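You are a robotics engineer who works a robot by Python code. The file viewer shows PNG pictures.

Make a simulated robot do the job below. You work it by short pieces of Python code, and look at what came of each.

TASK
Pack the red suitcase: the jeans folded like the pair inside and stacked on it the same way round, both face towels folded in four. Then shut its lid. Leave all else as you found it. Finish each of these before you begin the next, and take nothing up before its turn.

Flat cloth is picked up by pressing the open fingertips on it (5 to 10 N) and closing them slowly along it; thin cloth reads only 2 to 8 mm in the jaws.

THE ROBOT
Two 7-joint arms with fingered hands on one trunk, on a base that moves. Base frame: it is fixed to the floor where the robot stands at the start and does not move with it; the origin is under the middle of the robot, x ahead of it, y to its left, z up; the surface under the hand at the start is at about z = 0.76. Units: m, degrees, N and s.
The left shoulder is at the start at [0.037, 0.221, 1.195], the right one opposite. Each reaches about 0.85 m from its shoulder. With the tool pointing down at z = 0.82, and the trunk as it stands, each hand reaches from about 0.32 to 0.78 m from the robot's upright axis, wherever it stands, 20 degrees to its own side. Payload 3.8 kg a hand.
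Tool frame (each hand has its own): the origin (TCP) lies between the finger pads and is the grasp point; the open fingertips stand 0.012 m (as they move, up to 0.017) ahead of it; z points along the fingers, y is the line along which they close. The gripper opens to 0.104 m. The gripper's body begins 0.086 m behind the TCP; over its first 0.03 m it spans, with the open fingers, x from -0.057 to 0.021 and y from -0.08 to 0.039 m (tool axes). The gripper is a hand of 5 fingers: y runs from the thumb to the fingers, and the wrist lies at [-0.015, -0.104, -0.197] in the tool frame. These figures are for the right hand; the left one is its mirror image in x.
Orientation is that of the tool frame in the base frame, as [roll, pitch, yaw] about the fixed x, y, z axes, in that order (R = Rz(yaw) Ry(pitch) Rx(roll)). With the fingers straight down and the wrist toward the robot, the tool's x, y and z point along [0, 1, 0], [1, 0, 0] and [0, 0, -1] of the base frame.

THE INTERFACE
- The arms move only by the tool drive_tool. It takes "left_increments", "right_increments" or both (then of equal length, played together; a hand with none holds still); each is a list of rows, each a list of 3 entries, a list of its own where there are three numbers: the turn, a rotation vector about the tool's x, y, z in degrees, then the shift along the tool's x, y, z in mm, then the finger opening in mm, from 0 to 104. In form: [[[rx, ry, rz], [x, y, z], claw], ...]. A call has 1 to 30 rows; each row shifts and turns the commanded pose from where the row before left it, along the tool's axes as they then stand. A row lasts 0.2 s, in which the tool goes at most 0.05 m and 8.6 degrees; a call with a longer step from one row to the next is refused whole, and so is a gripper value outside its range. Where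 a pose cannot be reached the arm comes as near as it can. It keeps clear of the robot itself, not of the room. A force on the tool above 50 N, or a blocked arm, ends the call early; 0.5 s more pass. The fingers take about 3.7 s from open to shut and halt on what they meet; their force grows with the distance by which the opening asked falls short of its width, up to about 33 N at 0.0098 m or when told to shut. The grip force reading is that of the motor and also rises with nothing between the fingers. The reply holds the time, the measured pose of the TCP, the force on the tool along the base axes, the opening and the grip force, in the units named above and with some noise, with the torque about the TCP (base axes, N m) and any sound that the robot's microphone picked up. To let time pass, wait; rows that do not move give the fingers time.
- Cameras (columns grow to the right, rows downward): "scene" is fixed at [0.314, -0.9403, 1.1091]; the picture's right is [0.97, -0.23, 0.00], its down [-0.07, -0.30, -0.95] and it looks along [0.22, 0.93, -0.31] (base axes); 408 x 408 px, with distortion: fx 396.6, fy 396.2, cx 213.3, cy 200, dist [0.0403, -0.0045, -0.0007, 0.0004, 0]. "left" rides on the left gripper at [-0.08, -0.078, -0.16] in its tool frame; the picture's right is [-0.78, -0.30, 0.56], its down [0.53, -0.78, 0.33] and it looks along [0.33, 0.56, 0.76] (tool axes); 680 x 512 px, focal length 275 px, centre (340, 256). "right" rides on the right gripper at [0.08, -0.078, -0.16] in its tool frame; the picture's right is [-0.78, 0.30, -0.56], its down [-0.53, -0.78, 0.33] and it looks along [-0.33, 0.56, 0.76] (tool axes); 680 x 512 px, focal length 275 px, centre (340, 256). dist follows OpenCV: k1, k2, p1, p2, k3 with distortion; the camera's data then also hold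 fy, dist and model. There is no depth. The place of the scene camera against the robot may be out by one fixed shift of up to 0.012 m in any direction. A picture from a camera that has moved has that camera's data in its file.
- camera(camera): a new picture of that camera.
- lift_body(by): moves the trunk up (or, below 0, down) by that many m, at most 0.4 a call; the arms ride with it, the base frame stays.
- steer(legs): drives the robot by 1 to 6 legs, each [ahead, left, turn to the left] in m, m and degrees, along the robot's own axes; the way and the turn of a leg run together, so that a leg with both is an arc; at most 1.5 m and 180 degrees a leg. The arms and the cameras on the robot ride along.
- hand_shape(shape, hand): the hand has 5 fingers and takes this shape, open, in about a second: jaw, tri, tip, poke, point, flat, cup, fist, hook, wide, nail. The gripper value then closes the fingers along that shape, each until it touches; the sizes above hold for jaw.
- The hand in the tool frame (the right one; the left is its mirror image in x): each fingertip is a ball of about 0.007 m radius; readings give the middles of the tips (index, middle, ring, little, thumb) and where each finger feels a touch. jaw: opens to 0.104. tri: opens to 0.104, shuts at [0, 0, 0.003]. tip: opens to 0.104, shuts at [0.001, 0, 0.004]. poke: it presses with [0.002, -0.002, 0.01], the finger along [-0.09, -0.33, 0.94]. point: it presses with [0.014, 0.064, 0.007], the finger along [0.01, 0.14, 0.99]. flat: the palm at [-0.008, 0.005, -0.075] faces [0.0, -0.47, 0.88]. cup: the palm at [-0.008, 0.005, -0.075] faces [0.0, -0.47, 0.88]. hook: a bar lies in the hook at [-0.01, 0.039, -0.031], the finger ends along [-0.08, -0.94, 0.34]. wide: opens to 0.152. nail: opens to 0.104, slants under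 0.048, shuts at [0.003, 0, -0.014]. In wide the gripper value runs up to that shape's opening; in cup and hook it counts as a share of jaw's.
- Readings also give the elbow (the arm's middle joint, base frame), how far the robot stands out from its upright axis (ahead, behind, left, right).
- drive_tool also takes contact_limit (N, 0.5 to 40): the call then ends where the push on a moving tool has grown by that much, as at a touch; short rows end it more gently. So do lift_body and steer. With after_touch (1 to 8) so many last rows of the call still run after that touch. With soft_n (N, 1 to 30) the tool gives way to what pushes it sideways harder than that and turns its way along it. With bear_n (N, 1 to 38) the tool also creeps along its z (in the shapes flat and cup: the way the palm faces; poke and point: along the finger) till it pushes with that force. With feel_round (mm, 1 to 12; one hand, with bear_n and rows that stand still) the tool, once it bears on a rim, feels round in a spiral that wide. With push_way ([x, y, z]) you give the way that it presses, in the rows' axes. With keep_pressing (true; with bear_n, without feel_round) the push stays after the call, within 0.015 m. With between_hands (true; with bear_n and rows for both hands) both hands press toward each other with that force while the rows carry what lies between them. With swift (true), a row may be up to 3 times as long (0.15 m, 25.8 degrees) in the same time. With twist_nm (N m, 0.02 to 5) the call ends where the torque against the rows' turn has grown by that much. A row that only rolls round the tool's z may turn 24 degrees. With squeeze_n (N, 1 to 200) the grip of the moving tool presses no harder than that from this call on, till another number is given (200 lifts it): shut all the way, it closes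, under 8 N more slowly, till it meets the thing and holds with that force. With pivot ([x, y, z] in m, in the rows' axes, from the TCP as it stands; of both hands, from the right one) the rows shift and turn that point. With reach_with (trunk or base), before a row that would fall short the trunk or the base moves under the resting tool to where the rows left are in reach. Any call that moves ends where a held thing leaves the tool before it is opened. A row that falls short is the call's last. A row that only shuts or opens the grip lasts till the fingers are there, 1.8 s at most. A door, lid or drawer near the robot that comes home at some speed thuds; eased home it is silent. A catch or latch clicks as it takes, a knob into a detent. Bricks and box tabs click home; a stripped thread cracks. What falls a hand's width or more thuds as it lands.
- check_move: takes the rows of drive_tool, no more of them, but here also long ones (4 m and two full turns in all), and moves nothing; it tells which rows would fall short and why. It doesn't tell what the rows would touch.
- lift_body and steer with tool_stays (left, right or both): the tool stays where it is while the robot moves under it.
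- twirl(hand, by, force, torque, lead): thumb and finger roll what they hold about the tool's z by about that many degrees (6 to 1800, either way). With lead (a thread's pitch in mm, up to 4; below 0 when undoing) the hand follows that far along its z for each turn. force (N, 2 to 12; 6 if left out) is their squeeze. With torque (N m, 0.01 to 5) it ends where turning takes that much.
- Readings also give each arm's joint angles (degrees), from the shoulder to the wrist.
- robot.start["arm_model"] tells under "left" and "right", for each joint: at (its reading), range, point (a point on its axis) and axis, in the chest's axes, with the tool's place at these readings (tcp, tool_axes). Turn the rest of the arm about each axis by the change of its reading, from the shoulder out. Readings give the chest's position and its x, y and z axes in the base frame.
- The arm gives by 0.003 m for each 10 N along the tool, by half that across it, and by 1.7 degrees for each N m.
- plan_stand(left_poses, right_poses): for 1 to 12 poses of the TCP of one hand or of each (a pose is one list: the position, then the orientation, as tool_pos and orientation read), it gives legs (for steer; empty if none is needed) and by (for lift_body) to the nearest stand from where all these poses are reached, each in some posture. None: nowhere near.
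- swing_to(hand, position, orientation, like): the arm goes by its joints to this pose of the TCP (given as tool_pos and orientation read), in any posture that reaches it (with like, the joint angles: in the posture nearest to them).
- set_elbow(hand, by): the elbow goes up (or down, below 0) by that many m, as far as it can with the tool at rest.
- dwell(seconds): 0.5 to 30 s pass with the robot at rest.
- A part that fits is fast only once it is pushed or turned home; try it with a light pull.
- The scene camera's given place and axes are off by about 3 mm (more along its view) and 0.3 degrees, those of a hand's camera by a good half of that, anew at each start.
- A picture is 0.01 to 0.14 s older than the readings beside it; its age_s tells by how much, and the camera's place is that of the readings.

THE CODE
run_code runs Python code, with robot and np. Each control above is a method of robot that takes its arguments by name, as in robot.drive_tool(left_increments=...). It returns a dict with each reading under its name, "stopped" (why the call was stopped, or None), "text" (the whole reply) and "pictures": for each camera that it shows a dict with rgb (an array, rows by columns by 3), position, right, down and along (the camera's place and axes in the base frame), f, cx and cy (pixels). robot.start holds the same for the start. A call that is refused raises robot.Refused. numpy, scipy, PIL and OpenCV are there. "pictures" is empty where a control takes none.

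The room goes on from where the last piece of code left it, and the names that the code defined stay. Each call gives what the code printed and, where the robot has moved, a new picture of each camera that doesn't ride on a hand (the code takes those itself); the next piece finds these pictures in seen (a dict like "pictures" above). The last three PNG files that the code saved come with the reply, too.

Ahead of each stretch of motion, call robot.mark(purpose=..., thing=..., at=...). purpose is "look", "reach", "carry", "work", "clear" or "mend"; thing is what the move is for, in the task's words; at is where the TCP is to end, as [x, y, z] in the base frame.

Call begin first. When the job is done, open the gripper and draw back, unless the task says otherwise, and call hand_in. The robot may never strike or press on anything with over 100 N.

Request:
begin()

```text
The code runs in /workdir/runs/start0.
clock: 0.0
left_tool_pos: [0.4906, -0.0943, 1.0666]
left_orientation: [179.7, -0.1, 90.1]
left_contact_force: [0.0, 0.0, 0.0]
left_torque: [0.0, 0.0, 0.0]
left_grip_width: 0.1036
left_gripper_force: 0.0
left_shape: jaw
left_fingertips: [[-0.006, 0.0576, 0.0025], [0.0106, 0.0591, 0.0042], [0.0277, 0.0602, 0.0003], [0.0435, 0.0575, -0.0184], [0.0002, -0.0588, 0.0019]]
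left_joint angles: [93.3, 8.7, -77.1, 94.4, 51.4, -97.5, 78.6]
left_elbow: [0.33, 0.237, 1.192]
right_tool_pos: [0.404, -0.4428, 0.9456]
right_orientation: [-179.9, 0.5, 89.9]
right_contact_force: [0.0, 0.0, 0.0]
right_torque: [0.0, 0.0, 0.0]
right_grip_width: 0.1036
right_gripper_force: 0.1
right_shape: jaw
right_fingertips: [[0.0059, 0.0579, 0.0033], [-0.0107, 0.0591, 0.0037], [-0.0277, 0.0589, -0.0007], [-0.0427, 0.0566, -0.0184], [0.0003, -0.0591, 0.0022]]
right_joint angles: [-1.9, 137.1, -34.6, 121.5, 81.9, -0.7, 44.9]
right_elbow: [0.0862, -0.4318, 1.393]
trunk travel left (down, up): [-0.27, 0.186]
robot x, y, heading: [-0.0015, 0.0004, 0.1]
stands out: [0.56, 0.32, 0.3, 0.5]
chest position: [-0.0031, 0.0001, 1.1988]
chest axes: [[0.9957, 0.0, -0.0923], [0.0, 1.0, 0.0001], [0.0923, -0.0001, 0.9957]]
at 0 s; pictures: scene
```

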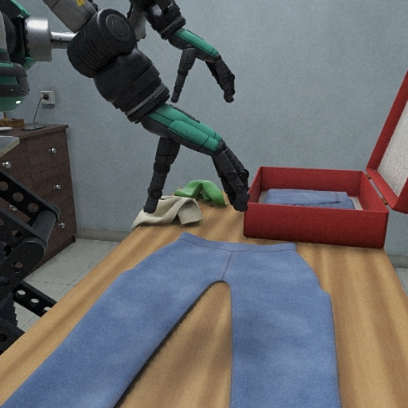

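```python
from PIL import Image
import json
print(robot.start.keys())
print(robot.start['arm_model'])
def save(p,name,scale=1):
    im=Image.fromarray(p['rgb'])
    if scale!=1: im=im.resize((int(im.width*scale),int(im.height*scale)),Image.LANCZOS)
    im.save(name)
P={}
for c in ['scene','left','right']:
    r=robot.camera(camera=c)
    p=r['pictures'][c]; P[c]=p
    print(c,{k:v for k,v in p.items() if k!='rgb'})
    save(p,c+'0.png',2.5 if c=='scene' else 1.6)
```

```text
dict_keys(['stopped', 'text', 'clock', 'left_tool_pos', 'left_orientation', 'left_contact_force', 'left_torque', 'left_grip_width', 'left_gripper_force', 'left_shape', 'left_fingertips', 'left_joint angles', 'left_elbow', 'right_tool_pos', 'right_orientation', 'right_contact_force', 'right_torque', 'right_grip_width', 'right_gripper_force', 'right_shape', 'right_fingertips', 'right_joint angles', 'right_elbow', 'trunk travel left (down, up)', 'robot x, y, heading', 'stands out', 'chest position', 'chest axes', 'pictures', 'arm_model'])
{'left': {'at': [93.3, 8.68, -77.07, 94.42, 51.42, -97.53, 78.65], 'range': [[-66.0, 170.0], [-23.0, 147.0], [-147.0, 147.0], [2.0, 144.0], [-164.0, 164.0], [-115.0, 115.0], [-172.0, 172.0]], 'point': [[0.0397, 0.1522, 0.0002], [0.0397, 0.2212, 0.0002], [0.1262, 0.2345, 0.0052], [0.3319, 0.2368, 0.0238], [0.3673, 0.1371, 0.0498], [0.3802, -0.0798, 0.1004], [0.4174, -0.0796, 0.0599]], 'axis': [[0.0, -1.0, 0.0001], [-0.0578, 0.0001, 0.9983], [-0.9869, -0.151, -0.0571], [0.0901, -0.2213, -0.971], [-0.0576, 0.9722, -0.2269], [-0.7211, -0.1977, -0.664], [-0.6769, -0.0032, 0.7361]], 'slides': [False, False, False, False, False, False, False], 'tcp': [0.5034, -0.0941, -0.0857], 'tool_axes': [[-0.0027, 1.0, 0.0018], [0.9952, 0.0026, 0.0976], [0.0976, 0.002, -0.9952]]}, 'right':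 {'at': [-1.88, 137.1, -34.62, 121.48, 81.92, -0.71, 44.92], 'range': [[-66.0, 170.0], [-23.0, 147.0], [-147.0, 147.0], [2.0, 144.0], [-164.0, 164.0], [-115.0, 115.0], [-172.0, 172.0]], 'point': [[0.0397, -0.1519, 0.0003], [0.0397, -0.221, 0.0003], [0.0418, -0.2806, 0.0644], [0.0707, -0.432, 0.2019], [0.155, -0.4556, 0.1368], [0.3062, -0.4555, -0.0271], [0.3432, -0.4559, -0.0678]], 'axis': [[0.0, -1.0, 0.0001], [-0.9995, 0.0, 0.0326], [0.0239, -0.6807, 0.7322], [0.586, 0.6029, 0.5414], [0.6783, 0.0005, -0.7348], [0.5212, -0.7052, 0.4807], [0.6718, -0.0083, -0.7407]], 'slides': [False, False, False, False, False, False, False], 'tcp': [0.4282, -0.4425, -0.2141], 'tool_axes': [[0.0025, 1.0, -0.0089], [0.9959, -0.0017, 0.0908], [0.0908, -0.0091, -0.9958]]}}
scene {'position': array([ 0.314 , -0.9403,  1.1091]), 'right': array([ 0.973 , -0.2309,  0.    ]), 'down': array([-0.0709, -0.2988, -0.9517]), 'along': array([ 0.2197,  0.926 , -0.3071]), 'f': 396.6, 'cx': 213.3, 'cy': 200.0, 'fy': 396.2, 'dist': array([ 0.0403, -0.0045, -0.0007,  0.0004,  0.    ]), 'model': 'radial', 'age_s': 0.094}
left {'position': array([ 0.4128, -0.1757,  1.2266]), 'right': array([-0.2916, -0.7757, -0.5597]), 'down': array([-0.7766,  0.5335, -0.3349]), 'along': array([ 0.5584,  0.3371, -0.758 ]), 'f': 274.9, 'cx': 340.0, 'cy': 256.0, 'age_s': 0.038}
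right {'position': array([ 0.3266, -0.3612,  1.105 ]), 'right': array([ 0.296 , -0.7712,  0.5634]), 'down': array([-0.7784, -0.5368, -0.3256]), 'along': array([ 0.5536, -0.3422, -0.7592]), 'f': 274.9, 'cx': 340.0, 'cy': 256.0, 'age_s': 0.051}
at 0 s; pictures: scene0.png, left0.png, right0.png
```

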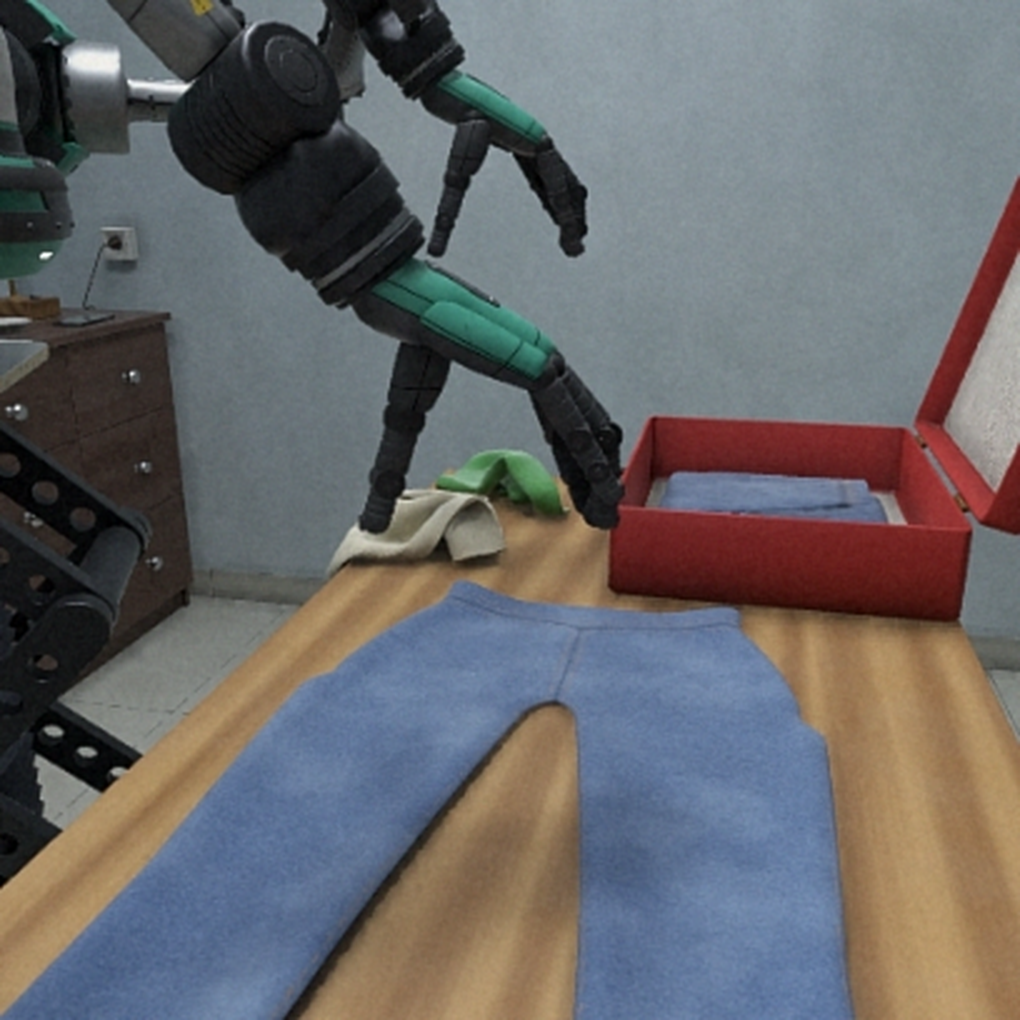

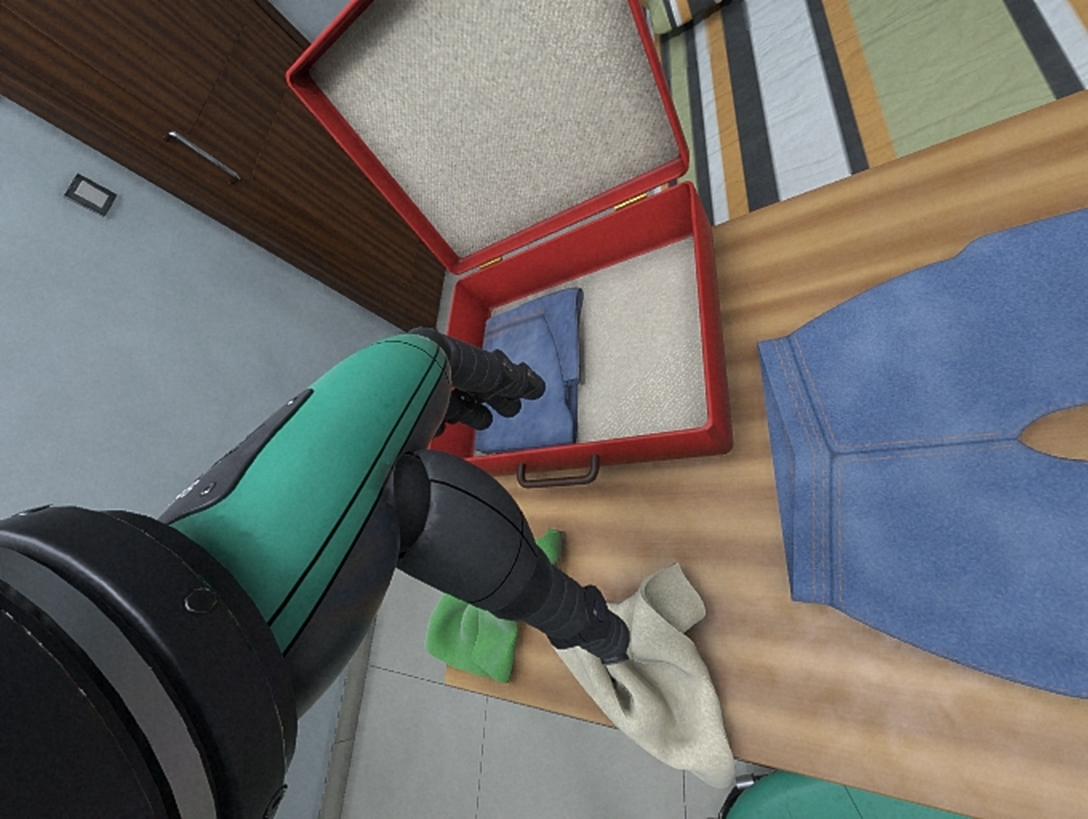

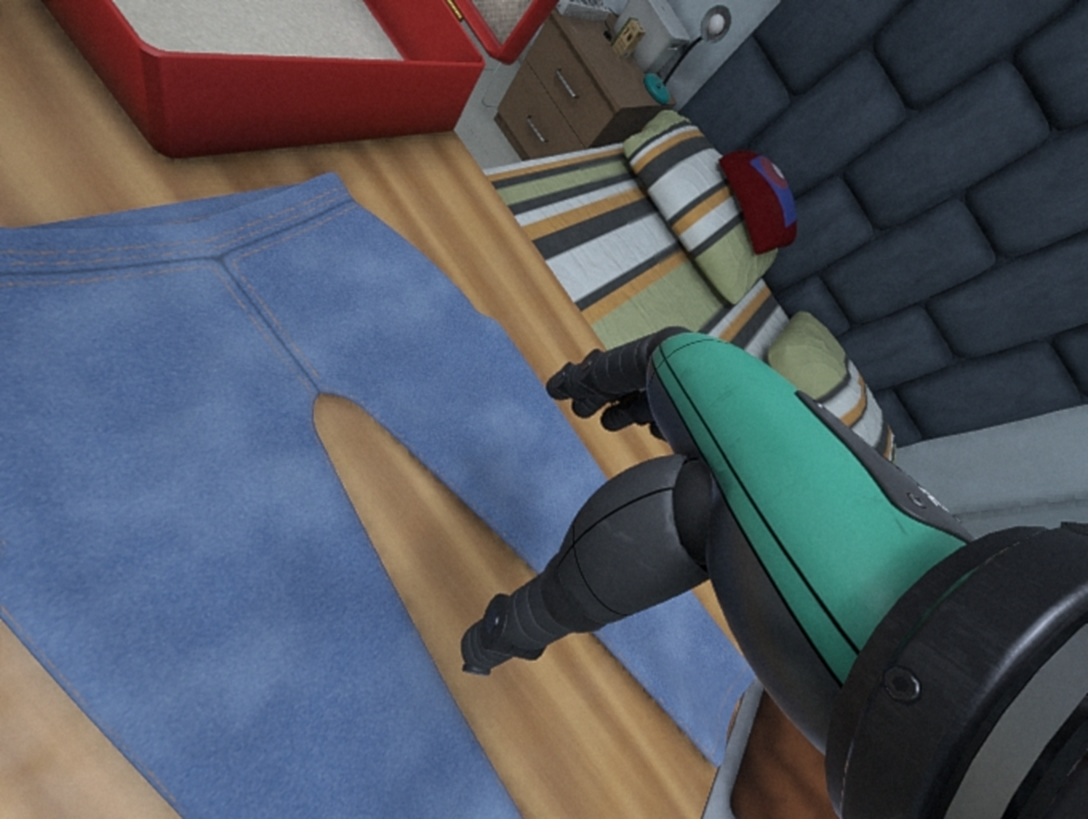

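```python
import cv2
from PIL import ImageDraw
from scipy.spatial.transform import Rotation as Rot
def proj(p,X):
    X=np.asarray(X,float); d=X-p['position']
    x=d@p['right']; y=d@p['down']; z=d@p['along']
    z=np.where(z>1e-3,z,np.nan)
    x=x/z;y=y/z
    if 'dist' in p:
        k1,k2,p1,p2,k3=p['dist']; r2=x*x+y*y
        f=1+k1*r2+k2*r2**2+k3*r2**3
        x,y=x*f+2*p1*x*y+p2*(r2+2*x*x), y*f+p1*(r2+2*y*y)+2*p2*x*y
    return np.stack([p['cx']+p['f']*x,p['cy']+p.get('fy',p['f'])*y],-1)
def ray(p,u,v):
    if 'dist' in p:
        K=np.array([[p['f'],0,p['cx']],[0,p['fy'],p['cy']],[0,0,1]])
        x,y=cv2.undistortPoints(np.array([[[u,v]]],float),K,np.array(p['dist']))[0,0]
    else: x=(u-p['cx'])/p['f'];y=(v-p['cy'])/p['f']
    d=p['along']+x*p['right']+y*p['down']
    return d/np.linalg.norm(d)
def hit(p,u,v,z=0.76):
    d=ray(p,u,v); return p['position']+d*(z-p['position'][2])/d[2]
def tri(obs):
    A=np.zeros((3,3));b=np.zeros(3)
    for p,u,v in obs:
        d=ray(p,u,v);M=np.eye(3)-np.outer(d,d);A+=M;b+=M@p['position']
    X=np.linalg.solve(A,b)
    return X,[np.round(proj(p,X)-[u,v],1) for p,u,v in obs]
def top(p,name,xr=(0.1,1.0),yr=(-1.0,0.7),z=0.76,s=700,grid=0.1):
    # picture: up = +x, left = +y
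    W=int((yr[1]-yr[0])*s);H=int((xr[1]-xr[0])*s)
    ys=yr[1]-np.arange(W)/s; xs=xr[1]-np.arange(H)/s
    Y,X=np.meshgrid(ys,xs)
    uv=proj(p,np.stack([X,Y,np.full_like(X,z)],-1))
    uv=np.nan_to_num(uv,nan=-100).astype(np.float32)
    im=cv2.remap(p['rgb'],uv[...,0],uv[...,1],cv2.INTER_CUBIC)
    im=Image.fromarray(im);d=ImageDraw.Draw(im,'RGBA')
    if grid:
        for x in np.arange(np.ceil(xr[0]/grid-1e-6)*grid,xr[1],grid):
            d.line([(0,(xr[1]-x)*s),(W,(xr[1]-x)*s)],fill=(255,255,0,70));d.text((2,(xr[1]-x)*s),'%.2f'%x,fill=(255,255,0,255))
        for y in np.arange(np.ceil(yr[0]/grid-1e-6)*grid,yr[1],grid):
            d.line([((yr[1]-y)*s,0),((yr[1]-y)*s,H)],fill=(255,255,0,70));d.text(((yr[1]-y)*s+2,2),'%.2f'%y,fill=(255,255,0,255))
    if name: im.save(name)
    return im
for c in P: top(P[c],'t_'+c+'.png')
```

```text
at 0 s; pictures: t_scene.png, t_left.png, t_right.png
```

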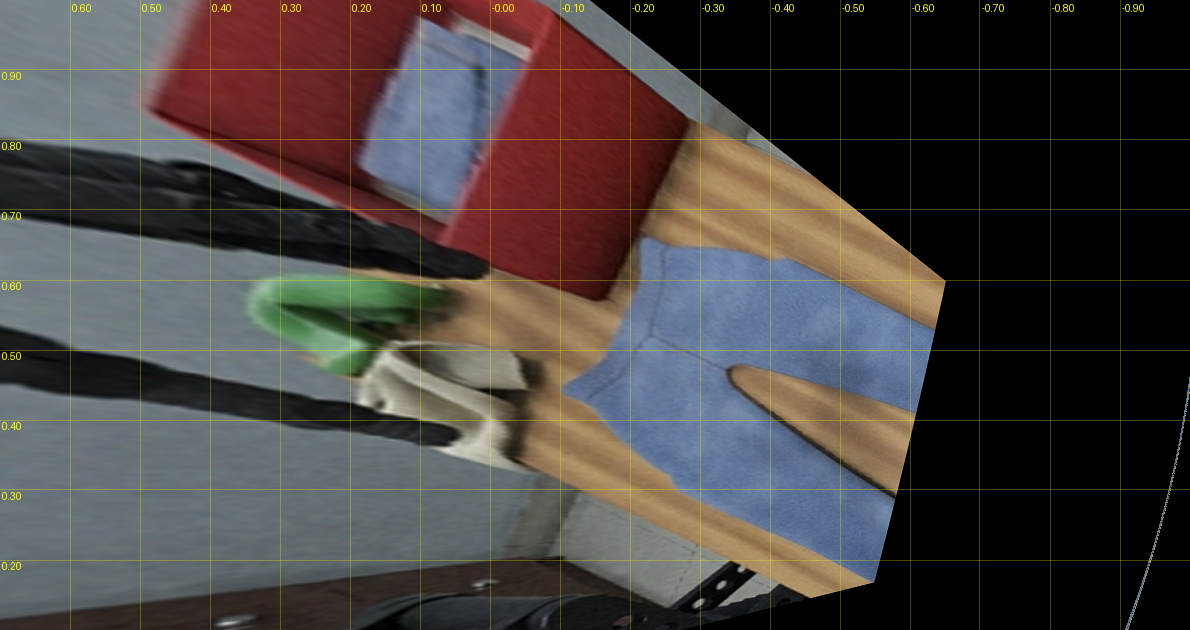

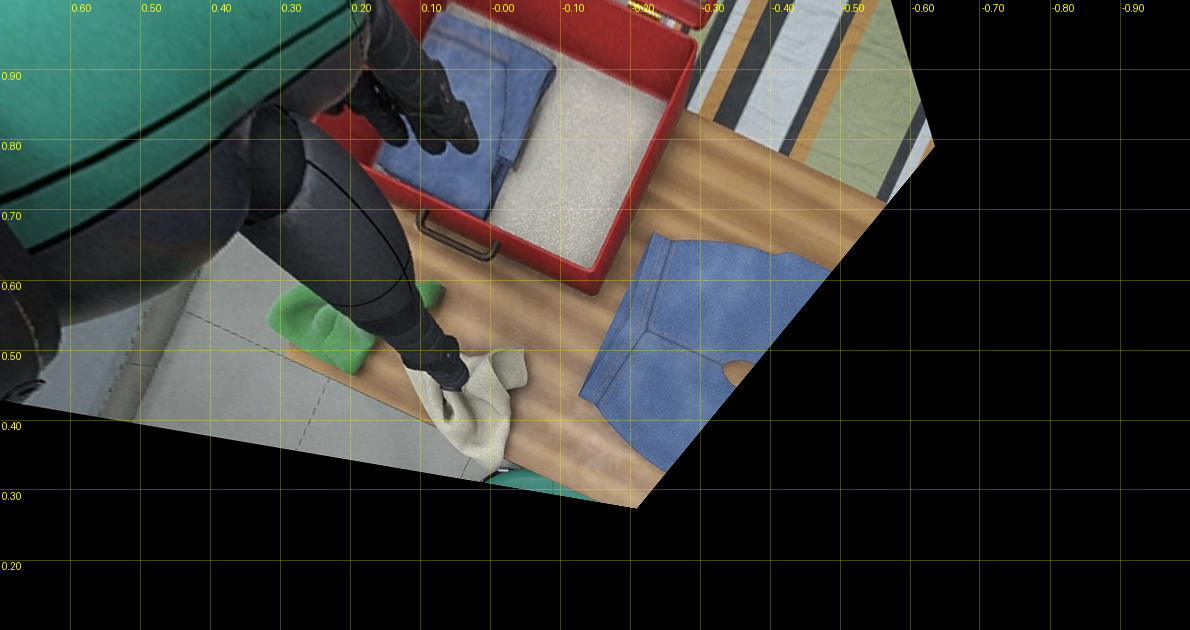

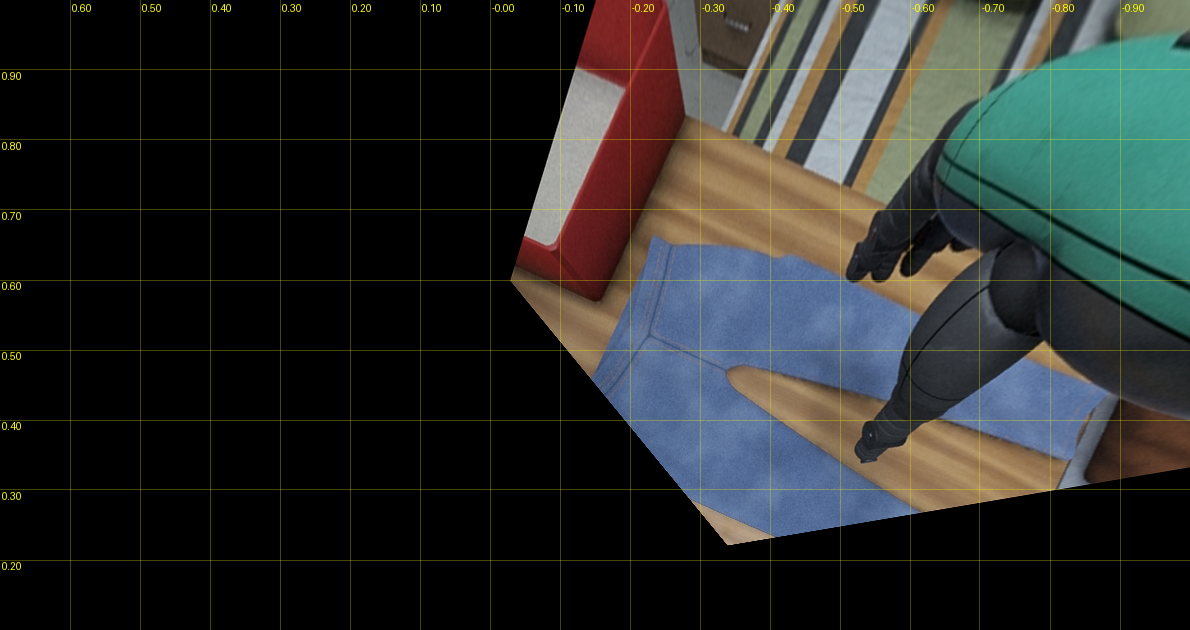

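```python
TH=np.radians(-24.5)
EA=np.array([np.cos(TH),np.sin(TH),0]);EB=np.array([-np.sin(TH),np.cos(TH),0]);EZ=np.array([0,0,1.])
def W(a,b,z): return a*EA+b*EB+z*EZ
def T(X): X=np.asarray(X);return np.array([X@EA,X@EB,X[2]])
def topt(p,name,ar=(0.2,1.0),br=(-0.75,0.65),z=0.76,s=800,grid=0.05):
    Wd=int((br[1]-br[0])*s);H=int((ar[1]-ar[0])*s)
    bs=br[1]-np.arange(Wd)/s; as_=ar[1]-np.arange(H)/s
    B,A=np.meshgrid(bs,as_)
    X=A[...,None]*EA+B[...,None]*EB+z*EZ
    uv=np.nan_to_num(proj(p,X),nan=-100).astype(np.float32)
    im=cv2.remap(p['rgb'],uv[...,0],uv[...,1],cv2.INTER_CUBIC)
    im=Image.fromarray(im);d=ImageDraw.Draw(im,'RGBA')
    if grid:
        for x in np.arange(np.ceil(ar[0]/grid-1e-6)*grid,ar[1],grid):
            d.line([(0,(ar[1]-x)*s),(Wd,(ar[1]-x)*s)],fill=(255,255,0,50));d.text((2,(ar[1]-x)*s),'%.2f'%x,fill=(255,255,0,255))
        for y in np.arange(np.ceil(br[0]/grid-1e-6)*grid,br[1],grid):
            d.line([((br[1]-y)*s,0),((br[1]-y)*s,H)],fill=(255,255,0,50));d.text(((br[1]-y)*s+2,2),'%.2f'%y,fill=(255,255,0,255))
    if name: im.save(name)
    return im
def crop(p,box,name,s=5):
    im=Image.fromarray(p['rgb']).crop(box); im=im.resize((im.width*s,im.height*s),Image.BICUBIC)
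    if name: im.save(name)
    return im
def avgpic(c,n=6):
    ps=[robot.camera(camera=c)['pictures'][c] for i in range(n)]
    p=dict(ps[0]);p['rgb']=np.mean([q['rgb'] for q in ps],0).astype(np.uint8);return p
for c in P: P[c]=avgpic(c)
a=topt(P['left'],None);b=topt(P['right'],None);c=topt(P['scene'],None)
im=Image.new('RGB',(a.width,a.height*3));im.paste(a,(0,0));im.paste(b,(0,a.height));im.paste(c,(0,2*a.height));im.save('tt.png')
crop(P['left'],(270,150,400,310),'zl.png',7)
crop(P['scene'],(240,160,400,250),'zs.png',7)
```

```text
at 0 s; pictures: tt.png, zl.png, zs.png
```

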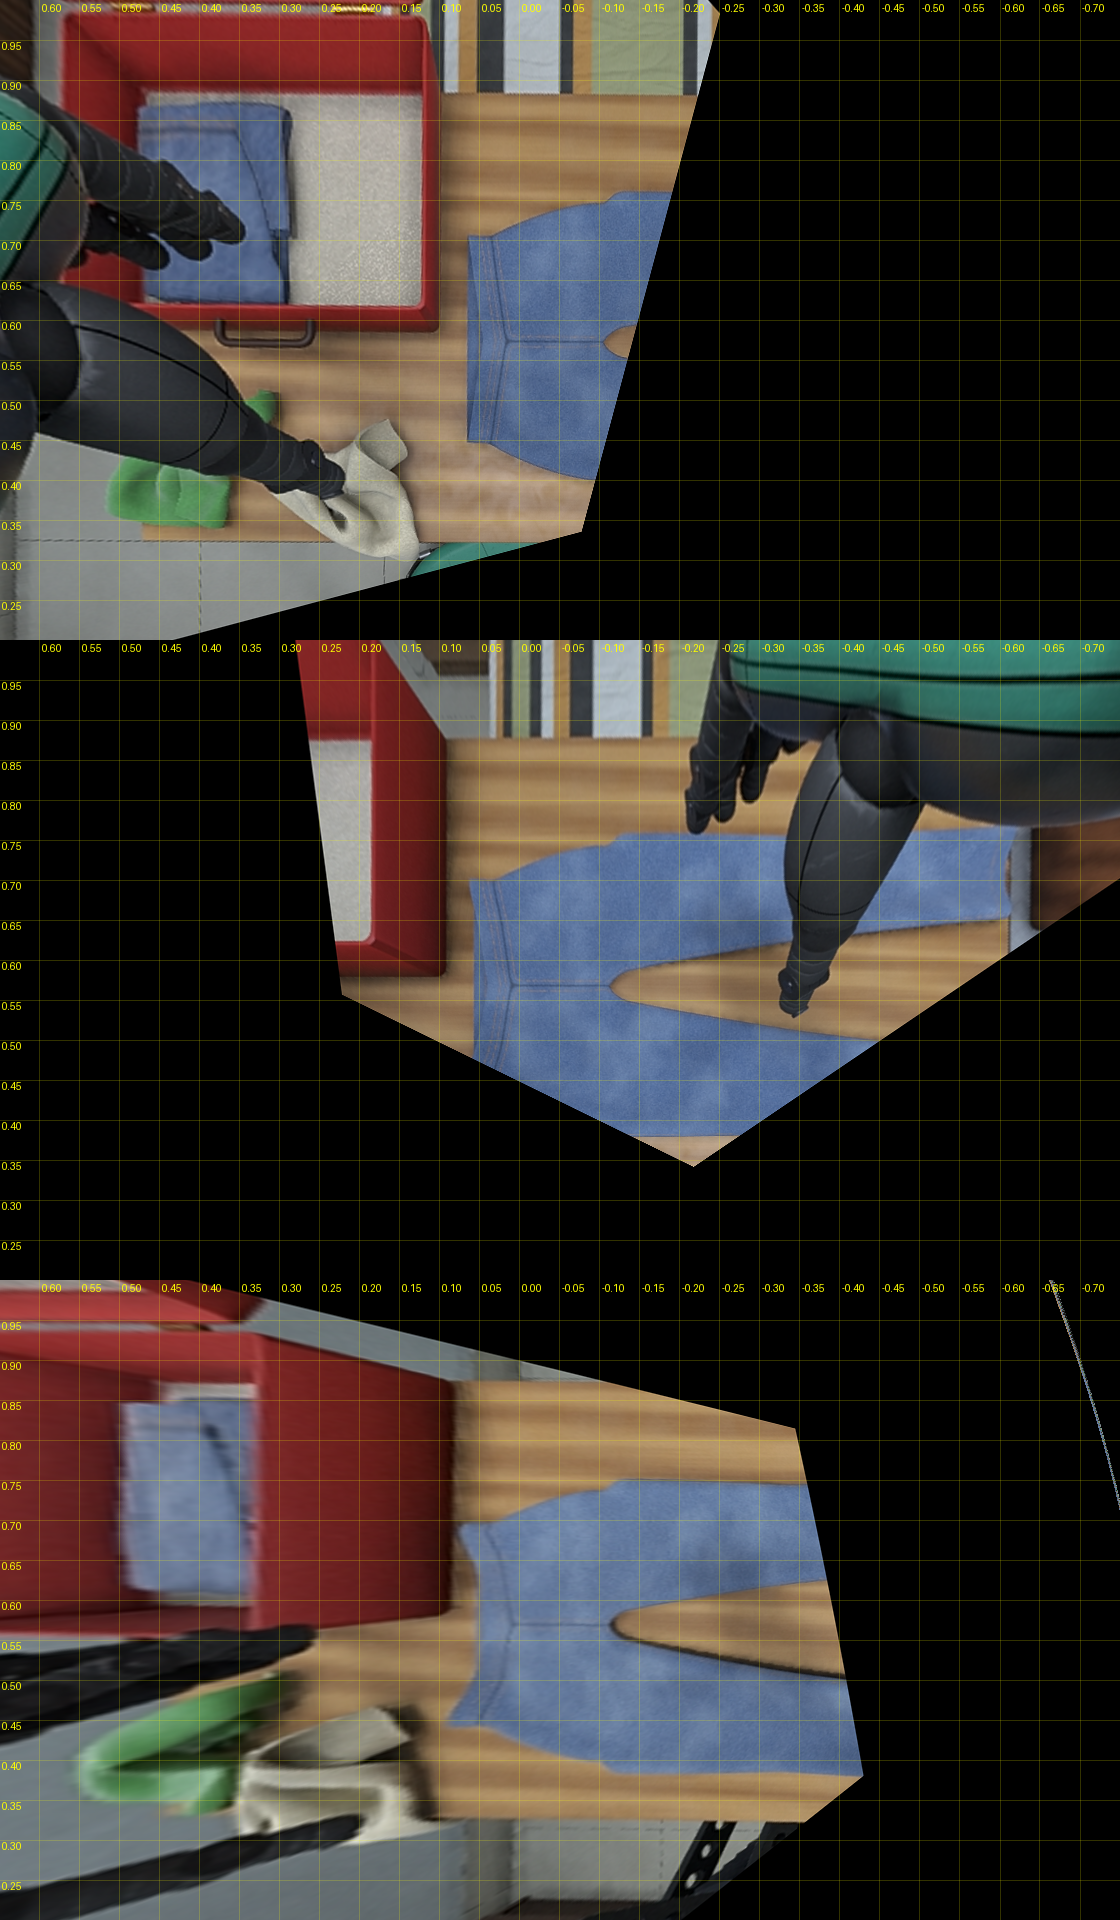

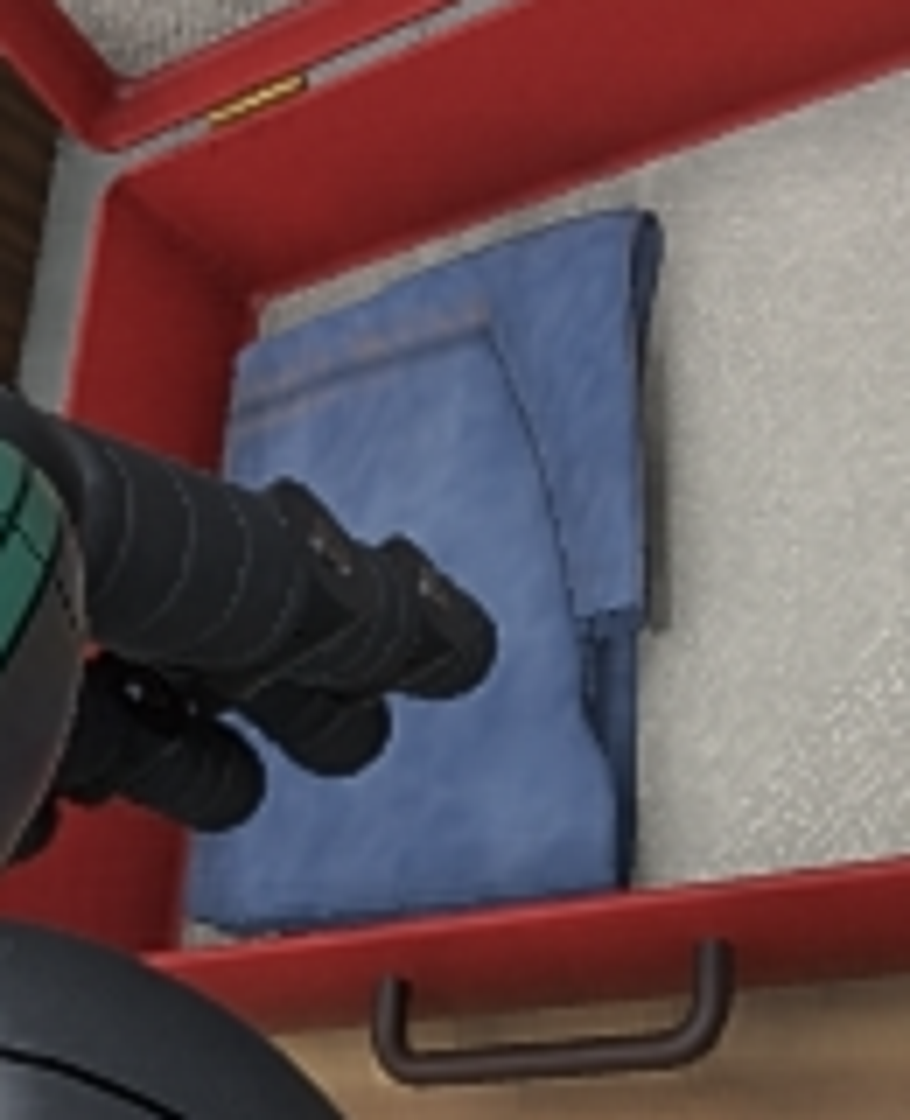

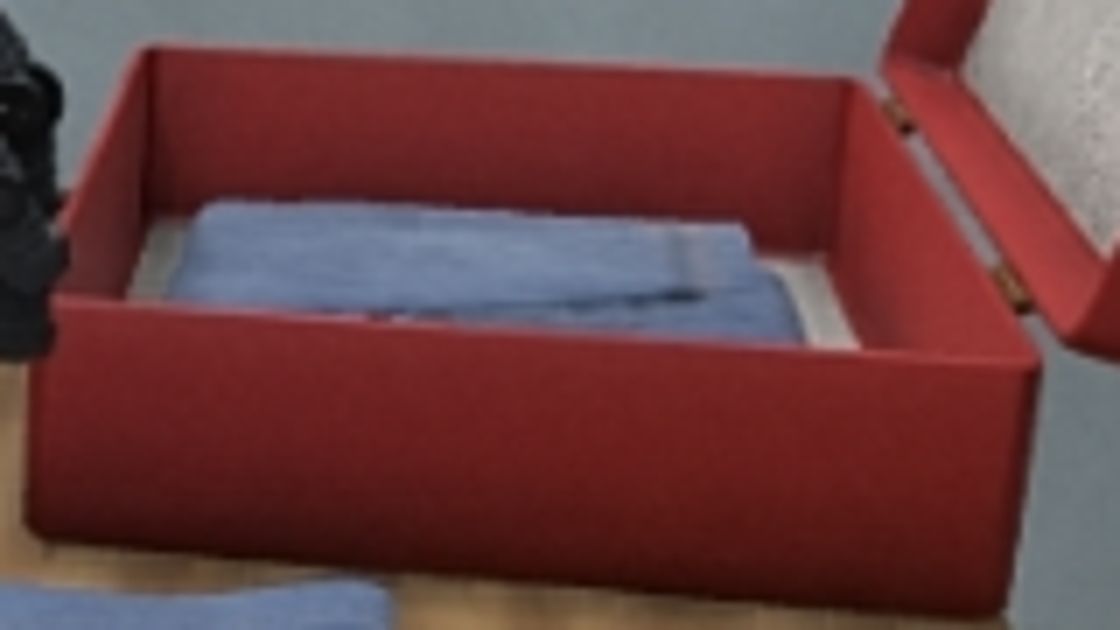

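```python
import time
L,R,S=P['left'],P['right'],P['scene']
def tt(name,obs):
    X,e=tri(obs);print(name,np.round(T(X),3),e);return X
tt('crotch',[(L,1017/1.6,437/1.6),(R,320/1.6,394/1.6),(S,555/2.5,701/2.5)])
tt('far waist corner',[(L,758/1.6,343/1.6),(R,333/1.6,173/1.6),(S,737/2.5,609/2.5)])
tt('near waist corner',[(L,792/1.6,600/1.6),(S,459/2.5,582/2.5)])
tt('case rim near right',[(L,722/1.6,428/1.6),(R,150/1.6,56/1.6),(S,612/2.5,505/2.5)])
tt('case rim far right',[(L,692/1.6,185/1.6),(R,481/1.6,63/1.6),(S,969/2.5,530/2.5)])
tt('case rim far left',[(L,456/1.6,281/1.6),(S,908/2.5,428/2.5)])
tt('case bottom near right',[(L,731/1.6,450/1.6),(R,170/1.6,157/1.6),(S,612/2.5,592/2.5)])
tt('model waist far left',[(L,270+240/7,150+352/7),(S,240+745/7,160+225/7)])
tt('model waistline right',[(L,270+487/7,150+325/7),(S,240+700/7,160+295/7)])
tt('model near left',[(L,270+190/7,150+915/7),(S,240+200/7,160+210/7)])
print(T(L['position']),T(R['position']),T(S['position']))
for z in [0.2,0.3,0.4,0.5]: print(z,hit(L,725/1.6,805/1.6,z),hit(L,780/1.6,772/1.6,z))
a=topt(L,None,ar=(0.55,0.95),br=(0.08,0.55),z=0.795,s=2200,grid=0.05);a.save('m.png')
crop(L,(160,0,460,200),'lid.png',4)
```

```text
crotch [ 0.572 -0.108  0.756] [array([4.4, 2.5]), array([-0.3, -3.2]), array([1. , 0.8])]
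far waist corner [0.698 0.062 0.764] [array([1.5, 1.7]), array([-0.1, -2. ]), array([1.1, 0.1])]
near waist corner [0.45  0.066 0.767] [array([-0.7, -1.6]), array([-1. ,  0.1])]
case rim near right [0.583 0.094 0.84 ] [array([-0.6,  1.1]), array([3.2, 1. ]), array([-0.3, -0.2])]
case rim far right [0.878 0.099 0.837] [array([0.4, 1.1]), array([-0.5,  0.6]), array([ 1.1, -1.2])]
case rim far left [0.889 0.474 0.835] [array([1.1, 1.9]), array([ 1.3, -1.4])]
case bottom near right [0.588 0.102 0.754] [array([1.4, 1. ]), array([-1.9, -1.8]), array([1.2, 0.1])]
model waist far left [0.847 0.458 0.772] [array([0.8, 1.5]), array([ 1.1, -1. ])]
model waistline right [0.816 0.339 0.778] [array([0.8, 1.7]), array([ 1.3, -1.1])]
model near left [0.622 0.452 0.769] [array([1.1, 2.7]), array([ 1.9, -1.1])]
[0.44849362 0.01130518 1.2266    ] [ 0.44698055 -0.1932392   1.105     ] [ 0.6756639 -0.7254229  1.1091   ]
0.2 [0.20600324 0.22039463 0.2       ] [0.229732   0.10164684 0.2       ]
0.3 [0.22614709 0.18181148 0.3       ] [0.24756446 0.07463078 0.3       ]
0.4 [0.24629094 0.14322833 0.4       ] [0.26539691 0.04761473 0.4       ]
0.5 [0.26643479 0.10464518 0.5       ] [0.28322937 0.02059867 0.5       ]
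at 0 s; pictures: m.png, lid.png
```

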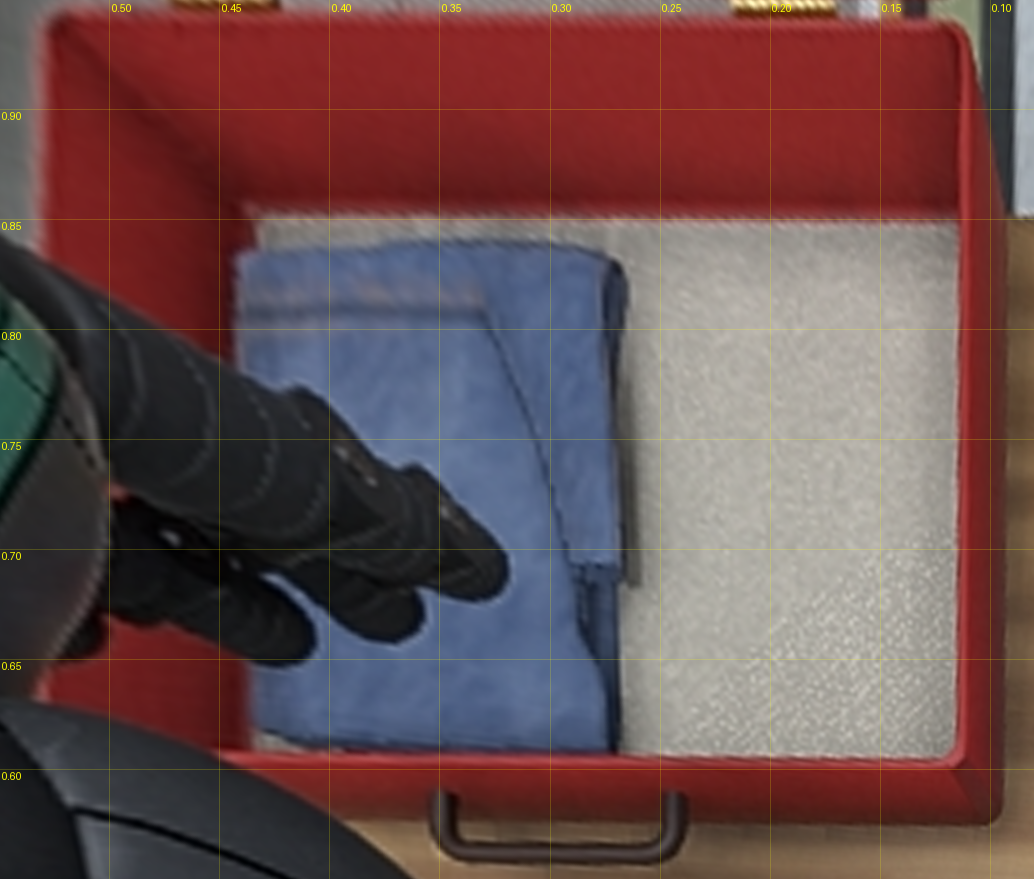

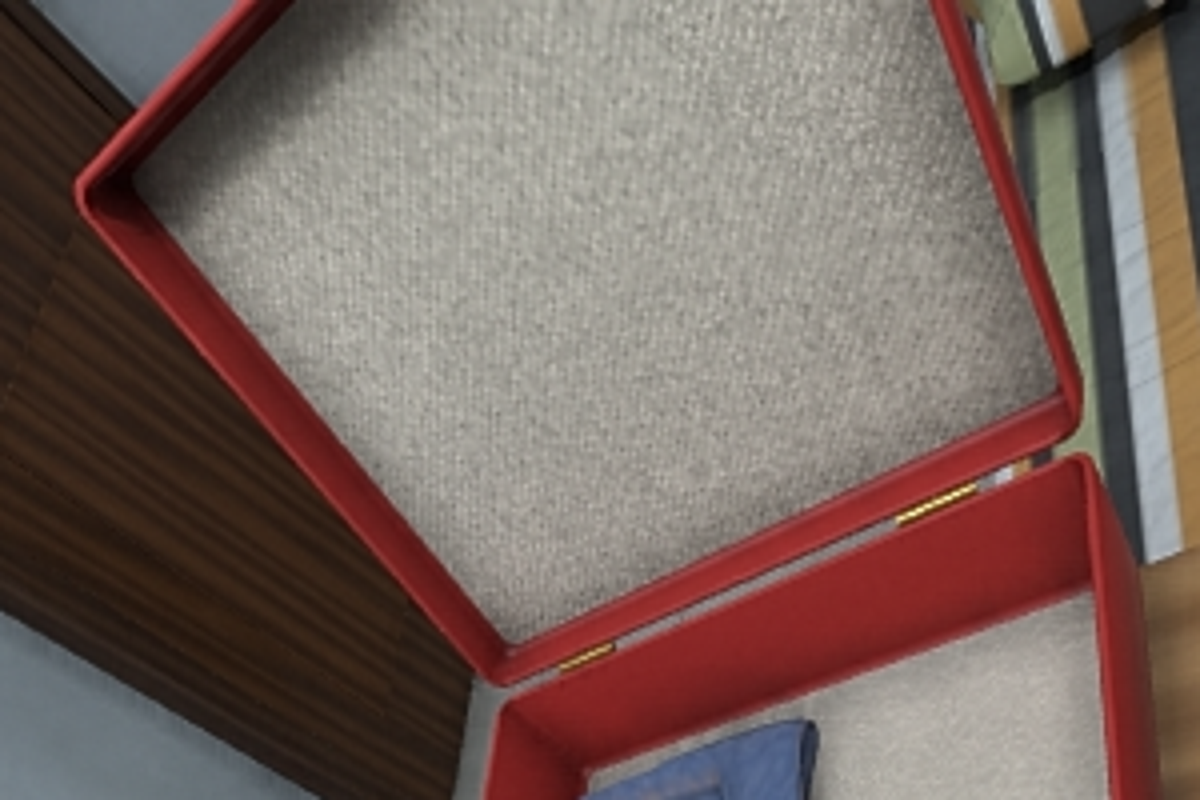

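```python
ST={'r':robot.start}
def upd(r): ST['r']=r; return r
def pose(h,r=None):
    r=r or ST['r']; return np.array(r[h+'_tool_pos']),Rot.from_euler('xyz',r[h+'_orientation'],degrees=True)
def ori(yaw=0,tilt=0,roll=0):
    # tool down, y along table +a turned by yaw (ccw); tilt>0: fingers point toward +y(tool) side (wrist lowers); roll about the horizontal y way
    R0=Rot.from_matrix(np.array([[0,1,0],[1,0,0],[0,0,-1.]]).T)
    return Rot.from_euler('z',np.degrees(TH)+yaw,degrees=True)*Rot.from_euler('x',roll,degrees=True)*Rot.from_euler('y',-tilt,degrees=True)*R0
def PL(p,R): return [float(x) for x in p]+[float(x) for x in R.as_euler('xyz',degrees=True)]
print(ori(0,30).as_matrix()[:,2], ori().as_euler('xyz',degrees=True))
lp=[PL(W(0.725,0.0,0.765),ori()),PL(W(0.57,0.0,0.92),ori(0,20)),PL(W(0.42,0.0,0.79),ori(0,35))]
rp=[PL(W(0.76,-0.56,0.765),ori()),PL(W(0.57,-0.56,0.95),ori(0,20)),PL(W(0.385,-0.56,0.79),ori(0,35))]
r=robot.plan_stand(left_poses=lp,right_poses=rp);print(r)
```

```text
[ 0.45498064 -0.20734662 -0.8660254 ] [180.    0.   65.5]
{'stopped': None, 'text': 'legs: None\nby: None', 'legs': None, 'by': None, 'pictures': {}}
at 0 s; pictures: scene
```

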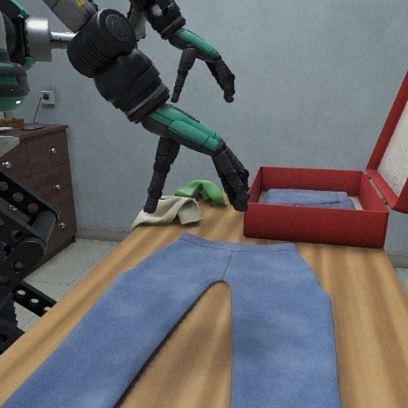

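```python
from scipy.optimize import least_squares
AM=robot.start['arm_model']
def fk(h,q,full=False):
    m=AM[h];Rm=np.eye(3);t=np.zeros(3);pts=[]
    for i in range(7):
        ax=np.array(m['axis'][i]);ax=ax/np.linalg.norm(ax);pt=np.array(m['point'][i])
        pts.append(Rm@pt+t)
        Ri=Rot.from_rotvec(ax*np.radians(q[i]-m['at'][i])).as_matrix()
        t=Rm@(pt-Ri@pt)+t;Rm=Rm@Ri
    p=Rm@np.array(m['tcp'])+t;A=Rm@np.array(m['tool_axes']).T
    return (p,A,pts) if full else (p,A)
def chest(r=None):
    r=r or ST['r'];return np.array(r['chest position']),np.array(r['chest axes']).T
cp,cR=chest()
for h in ['left','right']:
    p,A=fk(h,robot.start[h+'_joint angles']);print(cR@p+cp,pose(h)[0],np.round(cR@A,2))
    p,A=fk(h,robot.start[h+'_joint angles']);print(cR.T@p+cp)
for name,l,r_ in [('grab',lp[:1],rp[:1]),('lay',lp[2:],rp[2:]),('mid',lp[1:2],rp[1:2]),('L',lp,None),('R',None,rp)]:
    kw={}
    if l: kw['left_poses']=l
    if r_: kw['right_poses']=r_
    print(name,robot.plan_stand(**kw)['text'])
```

```text
[ 0.49049569 -0.0937873   1.0668244 ] [ 0.4906 -0.0943  1.0666] [[-0.    1.    0.01]
 [ 1.    0.    0.  ]
 [ 0.    0.01 -1.  ]]
[ 0.50634271 -0.09380446  1.15982344]
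[ 0.40344886 -0.44212295  0.9459448 ] [ 0.404  -0.4428  0.9456] [[ 0.    1.   -0.  ]
 [ 1.   -0.   -0.01]
 [-0.01 -0.   -1.  ]]
[ 0.44299253 -0.44216579  1.02507191]
grab legs: [[-0.075, -0.225, 0.0], [0.0, 0.0, -15.0]]
by: -0.2
lay legs: []
by: 0.0
mid legs: []
by: -0.1
L legs: [[0.0, -0.075, 0.0], [0.0, 0.0, -60.0]]
by: 0.0
R legs: [[-0.075, -0.225, 0.0]]
by: -0.1
at 0 s; pictures: scene
```

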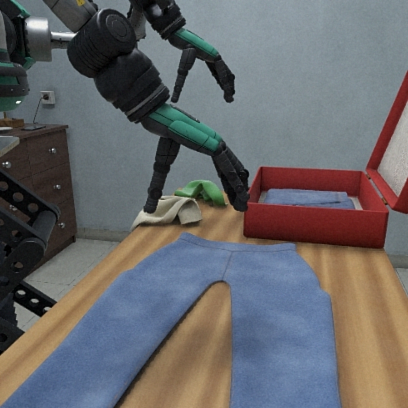

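```python
def stand(lp=None,rp=None):
    kw={}
    if lp: kw['left_poses']=lp
    if rp: kw['right_poses']=rp
    r=robot.plan_stand(**kw)
    if r['legs'] is None: return None
    x,y,hd=ST['r']['robot x, y, heading'];p=np.array([x,y,0.]);
    for a,l,t in r['legs']:
        c,s=np.cos(np.radians(hd)),np.sin(np.radians(hd));p+=[a*c-l*s,a*s+l*c,0];hd+=t
    return np.round(T(p)[:2],3),round(hd-np.degrees(TH),1),r['by']
t0=time.time()
for gt in [0,10]:
  for lt in [0,15,25]:
    for yaw in [0,20]:
        lp=[PL(W(0.725,0.0,0.765),ori(-yaw,gt)),PL(W(0.57,0.0,0.92),ori(-yaw,10)),PL(W(0.42,0.0,0.79),ori(-yaw,lt))]
        rp=[PL(W(0.76,-0.56,0.765),ori(yaw,gt)),PL(W(0.57,-0.56,0.95),ori(yaw,10)),PL(W(0.385,-0.56,0.79),ori(yaw,lt))]
        print(gt,lt,yaw,stand(lp,rp),round(time.time()-t0))
```

```text
0 0 0 (array([ 0.03 , -0.068]), np.float64(9.6), -0.2) 0
0 0 20 (array([-0.007, -0.168]), np.float64(9.6), -0.2) 0
0 15 0 None 1
0 15 20 (array([ 0.024, -0.236]), np.float64(9.6), -0.1) 1
0 25 0 None 1
0 25 20 (array([ 0.024, -0.236]), np.float64(9.6), -0.1) 1
10 0 0 (array([ 0.03 , -0.068]), np.float64(9.6), -0.2) 1
10 0 20 (array([ 0.03 , -0.068]), np.float64(9.6), -0.2) 1
10 15 0 (array([ 0.03 , -0.068]), np.float64(24.6), -0.2) 2
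10 15 20 (array([ 0.03 , -0.068]), np.float64(24.6), -0.2) 2
10 25 0 (array([ 0.03 , -0.068]), np.float64(24.6), -0.2) 2
10 25 20 (array([ 0.024, -0.236]), np.float64(9.6), -0.1) 2
at 0 s; pictures: scene
```

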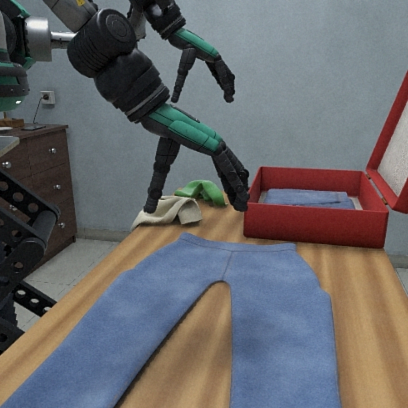

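```python
def basepose():
    x,y,hd=ST['r']['robot x, y, heading'];return np.round(T([x,y,0])[:2],3),round(hd-np.degrees(TH),1)
def leg_to(a,b,hrel):
    x,y,hd=ST['r']['robot x, y, heading']
    d=W(a,b,0)[:2]-[x,y];turn=hrel+np.degrees(TH)-hd
    ang=np.radians(hd+turn/2);c,s=np.cos(ang),np.sin(ang)
    k=1/np.sinc(np.radians(turn)/2/np.pi)
    return [float((c*d[0]+s*d[1])*k),float((-s*d[0]+c*d[1])*k),float(turn)]
def rep(r=None):
    r=r or ST['r']
    print('t',r['clock'],'stopped',r['stopped'],'base',basepose(),'chest',np.round(T(r['chest position']),3),'pitch',round(np.degrees(np.arcsin(-r['chest axes'][0][2])),1))
    for h in ['left','right']:
        print(' ',h,np.round(T(r[h+'_tool_pos']),4),r[h+'_orientation'],'F',np.round(T(r[h+'_contact_force']),1),'w',r[h+'_grip_width'],'gf',r[h+'_gripper_force'],'q',r[h+'_joint angles'],'elb',np.round(T(r[h+'_elbow']),2))
def mark(purpose,thing,at): robot.mark(purpose=purpose,thing=thing,at=[float(x) for x in at])
lg=leg_to(0.02,-0.26,0);print(lg)
mark('reach','the jeans',W(0.76,-0.56,0.765))
r=upd(robot.steer(legs=[lg]));rep();print(r['text'])
```

```text
[-0.03456118614587226, -0.26036165232252384, -24.6]
t 2.4 stopped None base (array([ 0.018, -0.26 ]), np.float64(0.1)) chest [ 0.018 -0.254  1.199] pitch 5.3
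  left [ 0.5119 -0.3474  1.0666] [179.7, -0.1, 65.8] F [ 0.2  0.2 -0.3] w 0.1036 gf 0.0 q [93.3, 8.7, -77.1, 94.4, 51.4, -97.6, 78.6] elb [ 0.35 -0.02  1.19]
  right [ 0.4262 -0.6962  0.9464] [-179.9, 0.6, 65.6] F [0.  0.2 0. ] w 0.1036 gf 0.2 q [-2.1, 137.3, -34.6, 121.5, 82.0, -0.5, 45.0] elb [ 0.11 -0.69  1.39]
clock: 2.4
left_tool_pos: [0.3218, -0.5284, 1.0666]
left_orientation: [179.7, -0.1, 65.8]
left_contact_force: [0.3, 0.1, -0.3]
left_torque: [-0.02, 0.02, 0.0]
left_grip_width: 0.1036
left_gripper_force: 0.0
left_shape: jaw
left_fingertips: [[-0.006, 0.0576, 0.0025], [0.0106, 0.0591, 0.0042], [0.0277, 0.0602, 0.0003], [0.0435, 0.0575, -0.0184], [0.0002, -0.0588, 0.0019]]
left_joint angles: [93.3, 8.7, -77.1, 94.4, 51.4, -97.6, 78.6]
left_elbow: [0.311, -0.162, 1.1918]
right_tool_pos: [0.0991, -0.8103, 0.9464]
right_orientation: [-179.9, 0.6, 65.6]
right_contact_force: [0.1, 0.2, 0.0]
right_torque: [-0.02, 0.0, 0.01]
right_grip_width: 0.1036
right_gripper_force: 0.2
right_shape: jaw
right_fingertips: [[0.0059, 0.0579, 0.0033], [-0.0107, 0.0591, 0.0037], [-0.0277, 0.0589, -0.0007], [-0.0427, 0.0566, -0.0184], [0.0003, -0.0591, 0.0022]]
right_joint angles: [-2.1, 137.3, -34.6, 121.5, 82.0, -0.5, 45.0]
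right_elbow: [-0.1861, -0.671, 1.3942]
trunk travel left (down, up): [-0.27, 0.186]
robot x, y, heading: [-0.0921, -0.2443, -24.4]
stands out: [0.56, 0.36, 0.32, 0.5]
chest position: [-0.0889, -0.2391, 1.1988]
chest axes: [[0.9071, -0.4106, -0.0925], [0.4122, 0.9111, -0.0017], [0.085, -0.0365, 0.9957]]
at 2 s; pictures: scene
```

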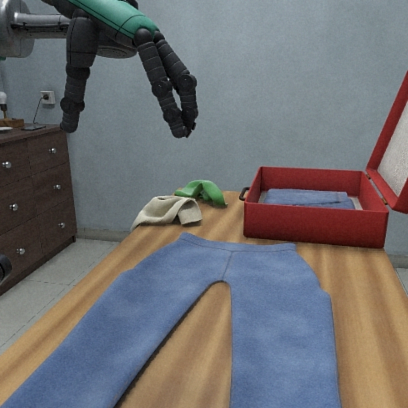

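```python
def cam(c,n=3):
    return avgpic(c,n)
def stack(ims,name,horiz=False):
    if horiz:
        im=Image.new('RGB',(sum(i.width for i in ims),max(i.height for i in ims)));x=0
        for i in ims: im.paste(i,(x,0));x+=i.width
    else:
        im=Image.new('RGB',(max(i.width for i in ims),sum(i.height for i in ims)));y=0
        for i in ims: im.paste(i,(0,y));y+=i.height
    im.save(name)
def img(p,s=1):
    im=Image.fromarray(p['rgb']);return im.resize((int(im.width*s),int(im.height*s)),Image.LANCZOS)
L1,R1=cam('left'),cam('right')
stack([img(L1,1.2),img(R1,1.2)],'a.png',True)
stack([topt(L1,None,z=0.76),topt(R1,None,z=0.76)],'b.png')
for gt in [0,10]:
  for lt in [0,15,25]:
    for yaw in [0,20]:
        lp=[PL(W(0.725,0.0,0.765),ori(-yaw,gt)),PL(W(0.57,0.0,0.92),ori(-yaw,10)),PL(W(0.42,0.0,0.79),ori(-yaw,lt))]
        rp=[PL(W(0.76,-0.56,0.765),ori(yaw,gt)),PL(W(0.57,-0.56,0.95),ori(yaw,10)),PL(W(0.385,-0.56,0.79),ori(yaw,lt))]
        print(gt,lt,yaw,stand(lp,rp))
```

```text
0 0 0 (array([ 0.017, -0.11 ]), np.float64(15.1), -0.2)
0 0 20 (array([ 0.017, -0.185]), np.float64(15.1), -0.2)
0 15 0 (array([ 0.017, -0.035]), np.float64(15.1), -0.2)
0 15 20 None
0 25 0 (array([ 0.017, -0.035]), np.float64(15.1), -0.2)
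0 25 20 None
10 0 0 (array([ 0.017, -0.11 ]), np.float64(15.1), -0.2)
10 0 20 (array([ 0.017, -0.185]), np.float64(15.1), -0.2)
10 15 0 (array([ 0.017, -0.185]), np.float64(30.1), -0.2)
10 15 20 (array([ 0.018, -0.26 ]), np.float64(0.1), -0.1)
10 25 0 (array([ 0.017, -0.185]), np.float64(15.1), -0.1)
10 25 20 (array([ 0.018, -0.26 ]), np.float64(0.1), -0.1)
at 2 s; pictures: scene, a.png, b.png
```

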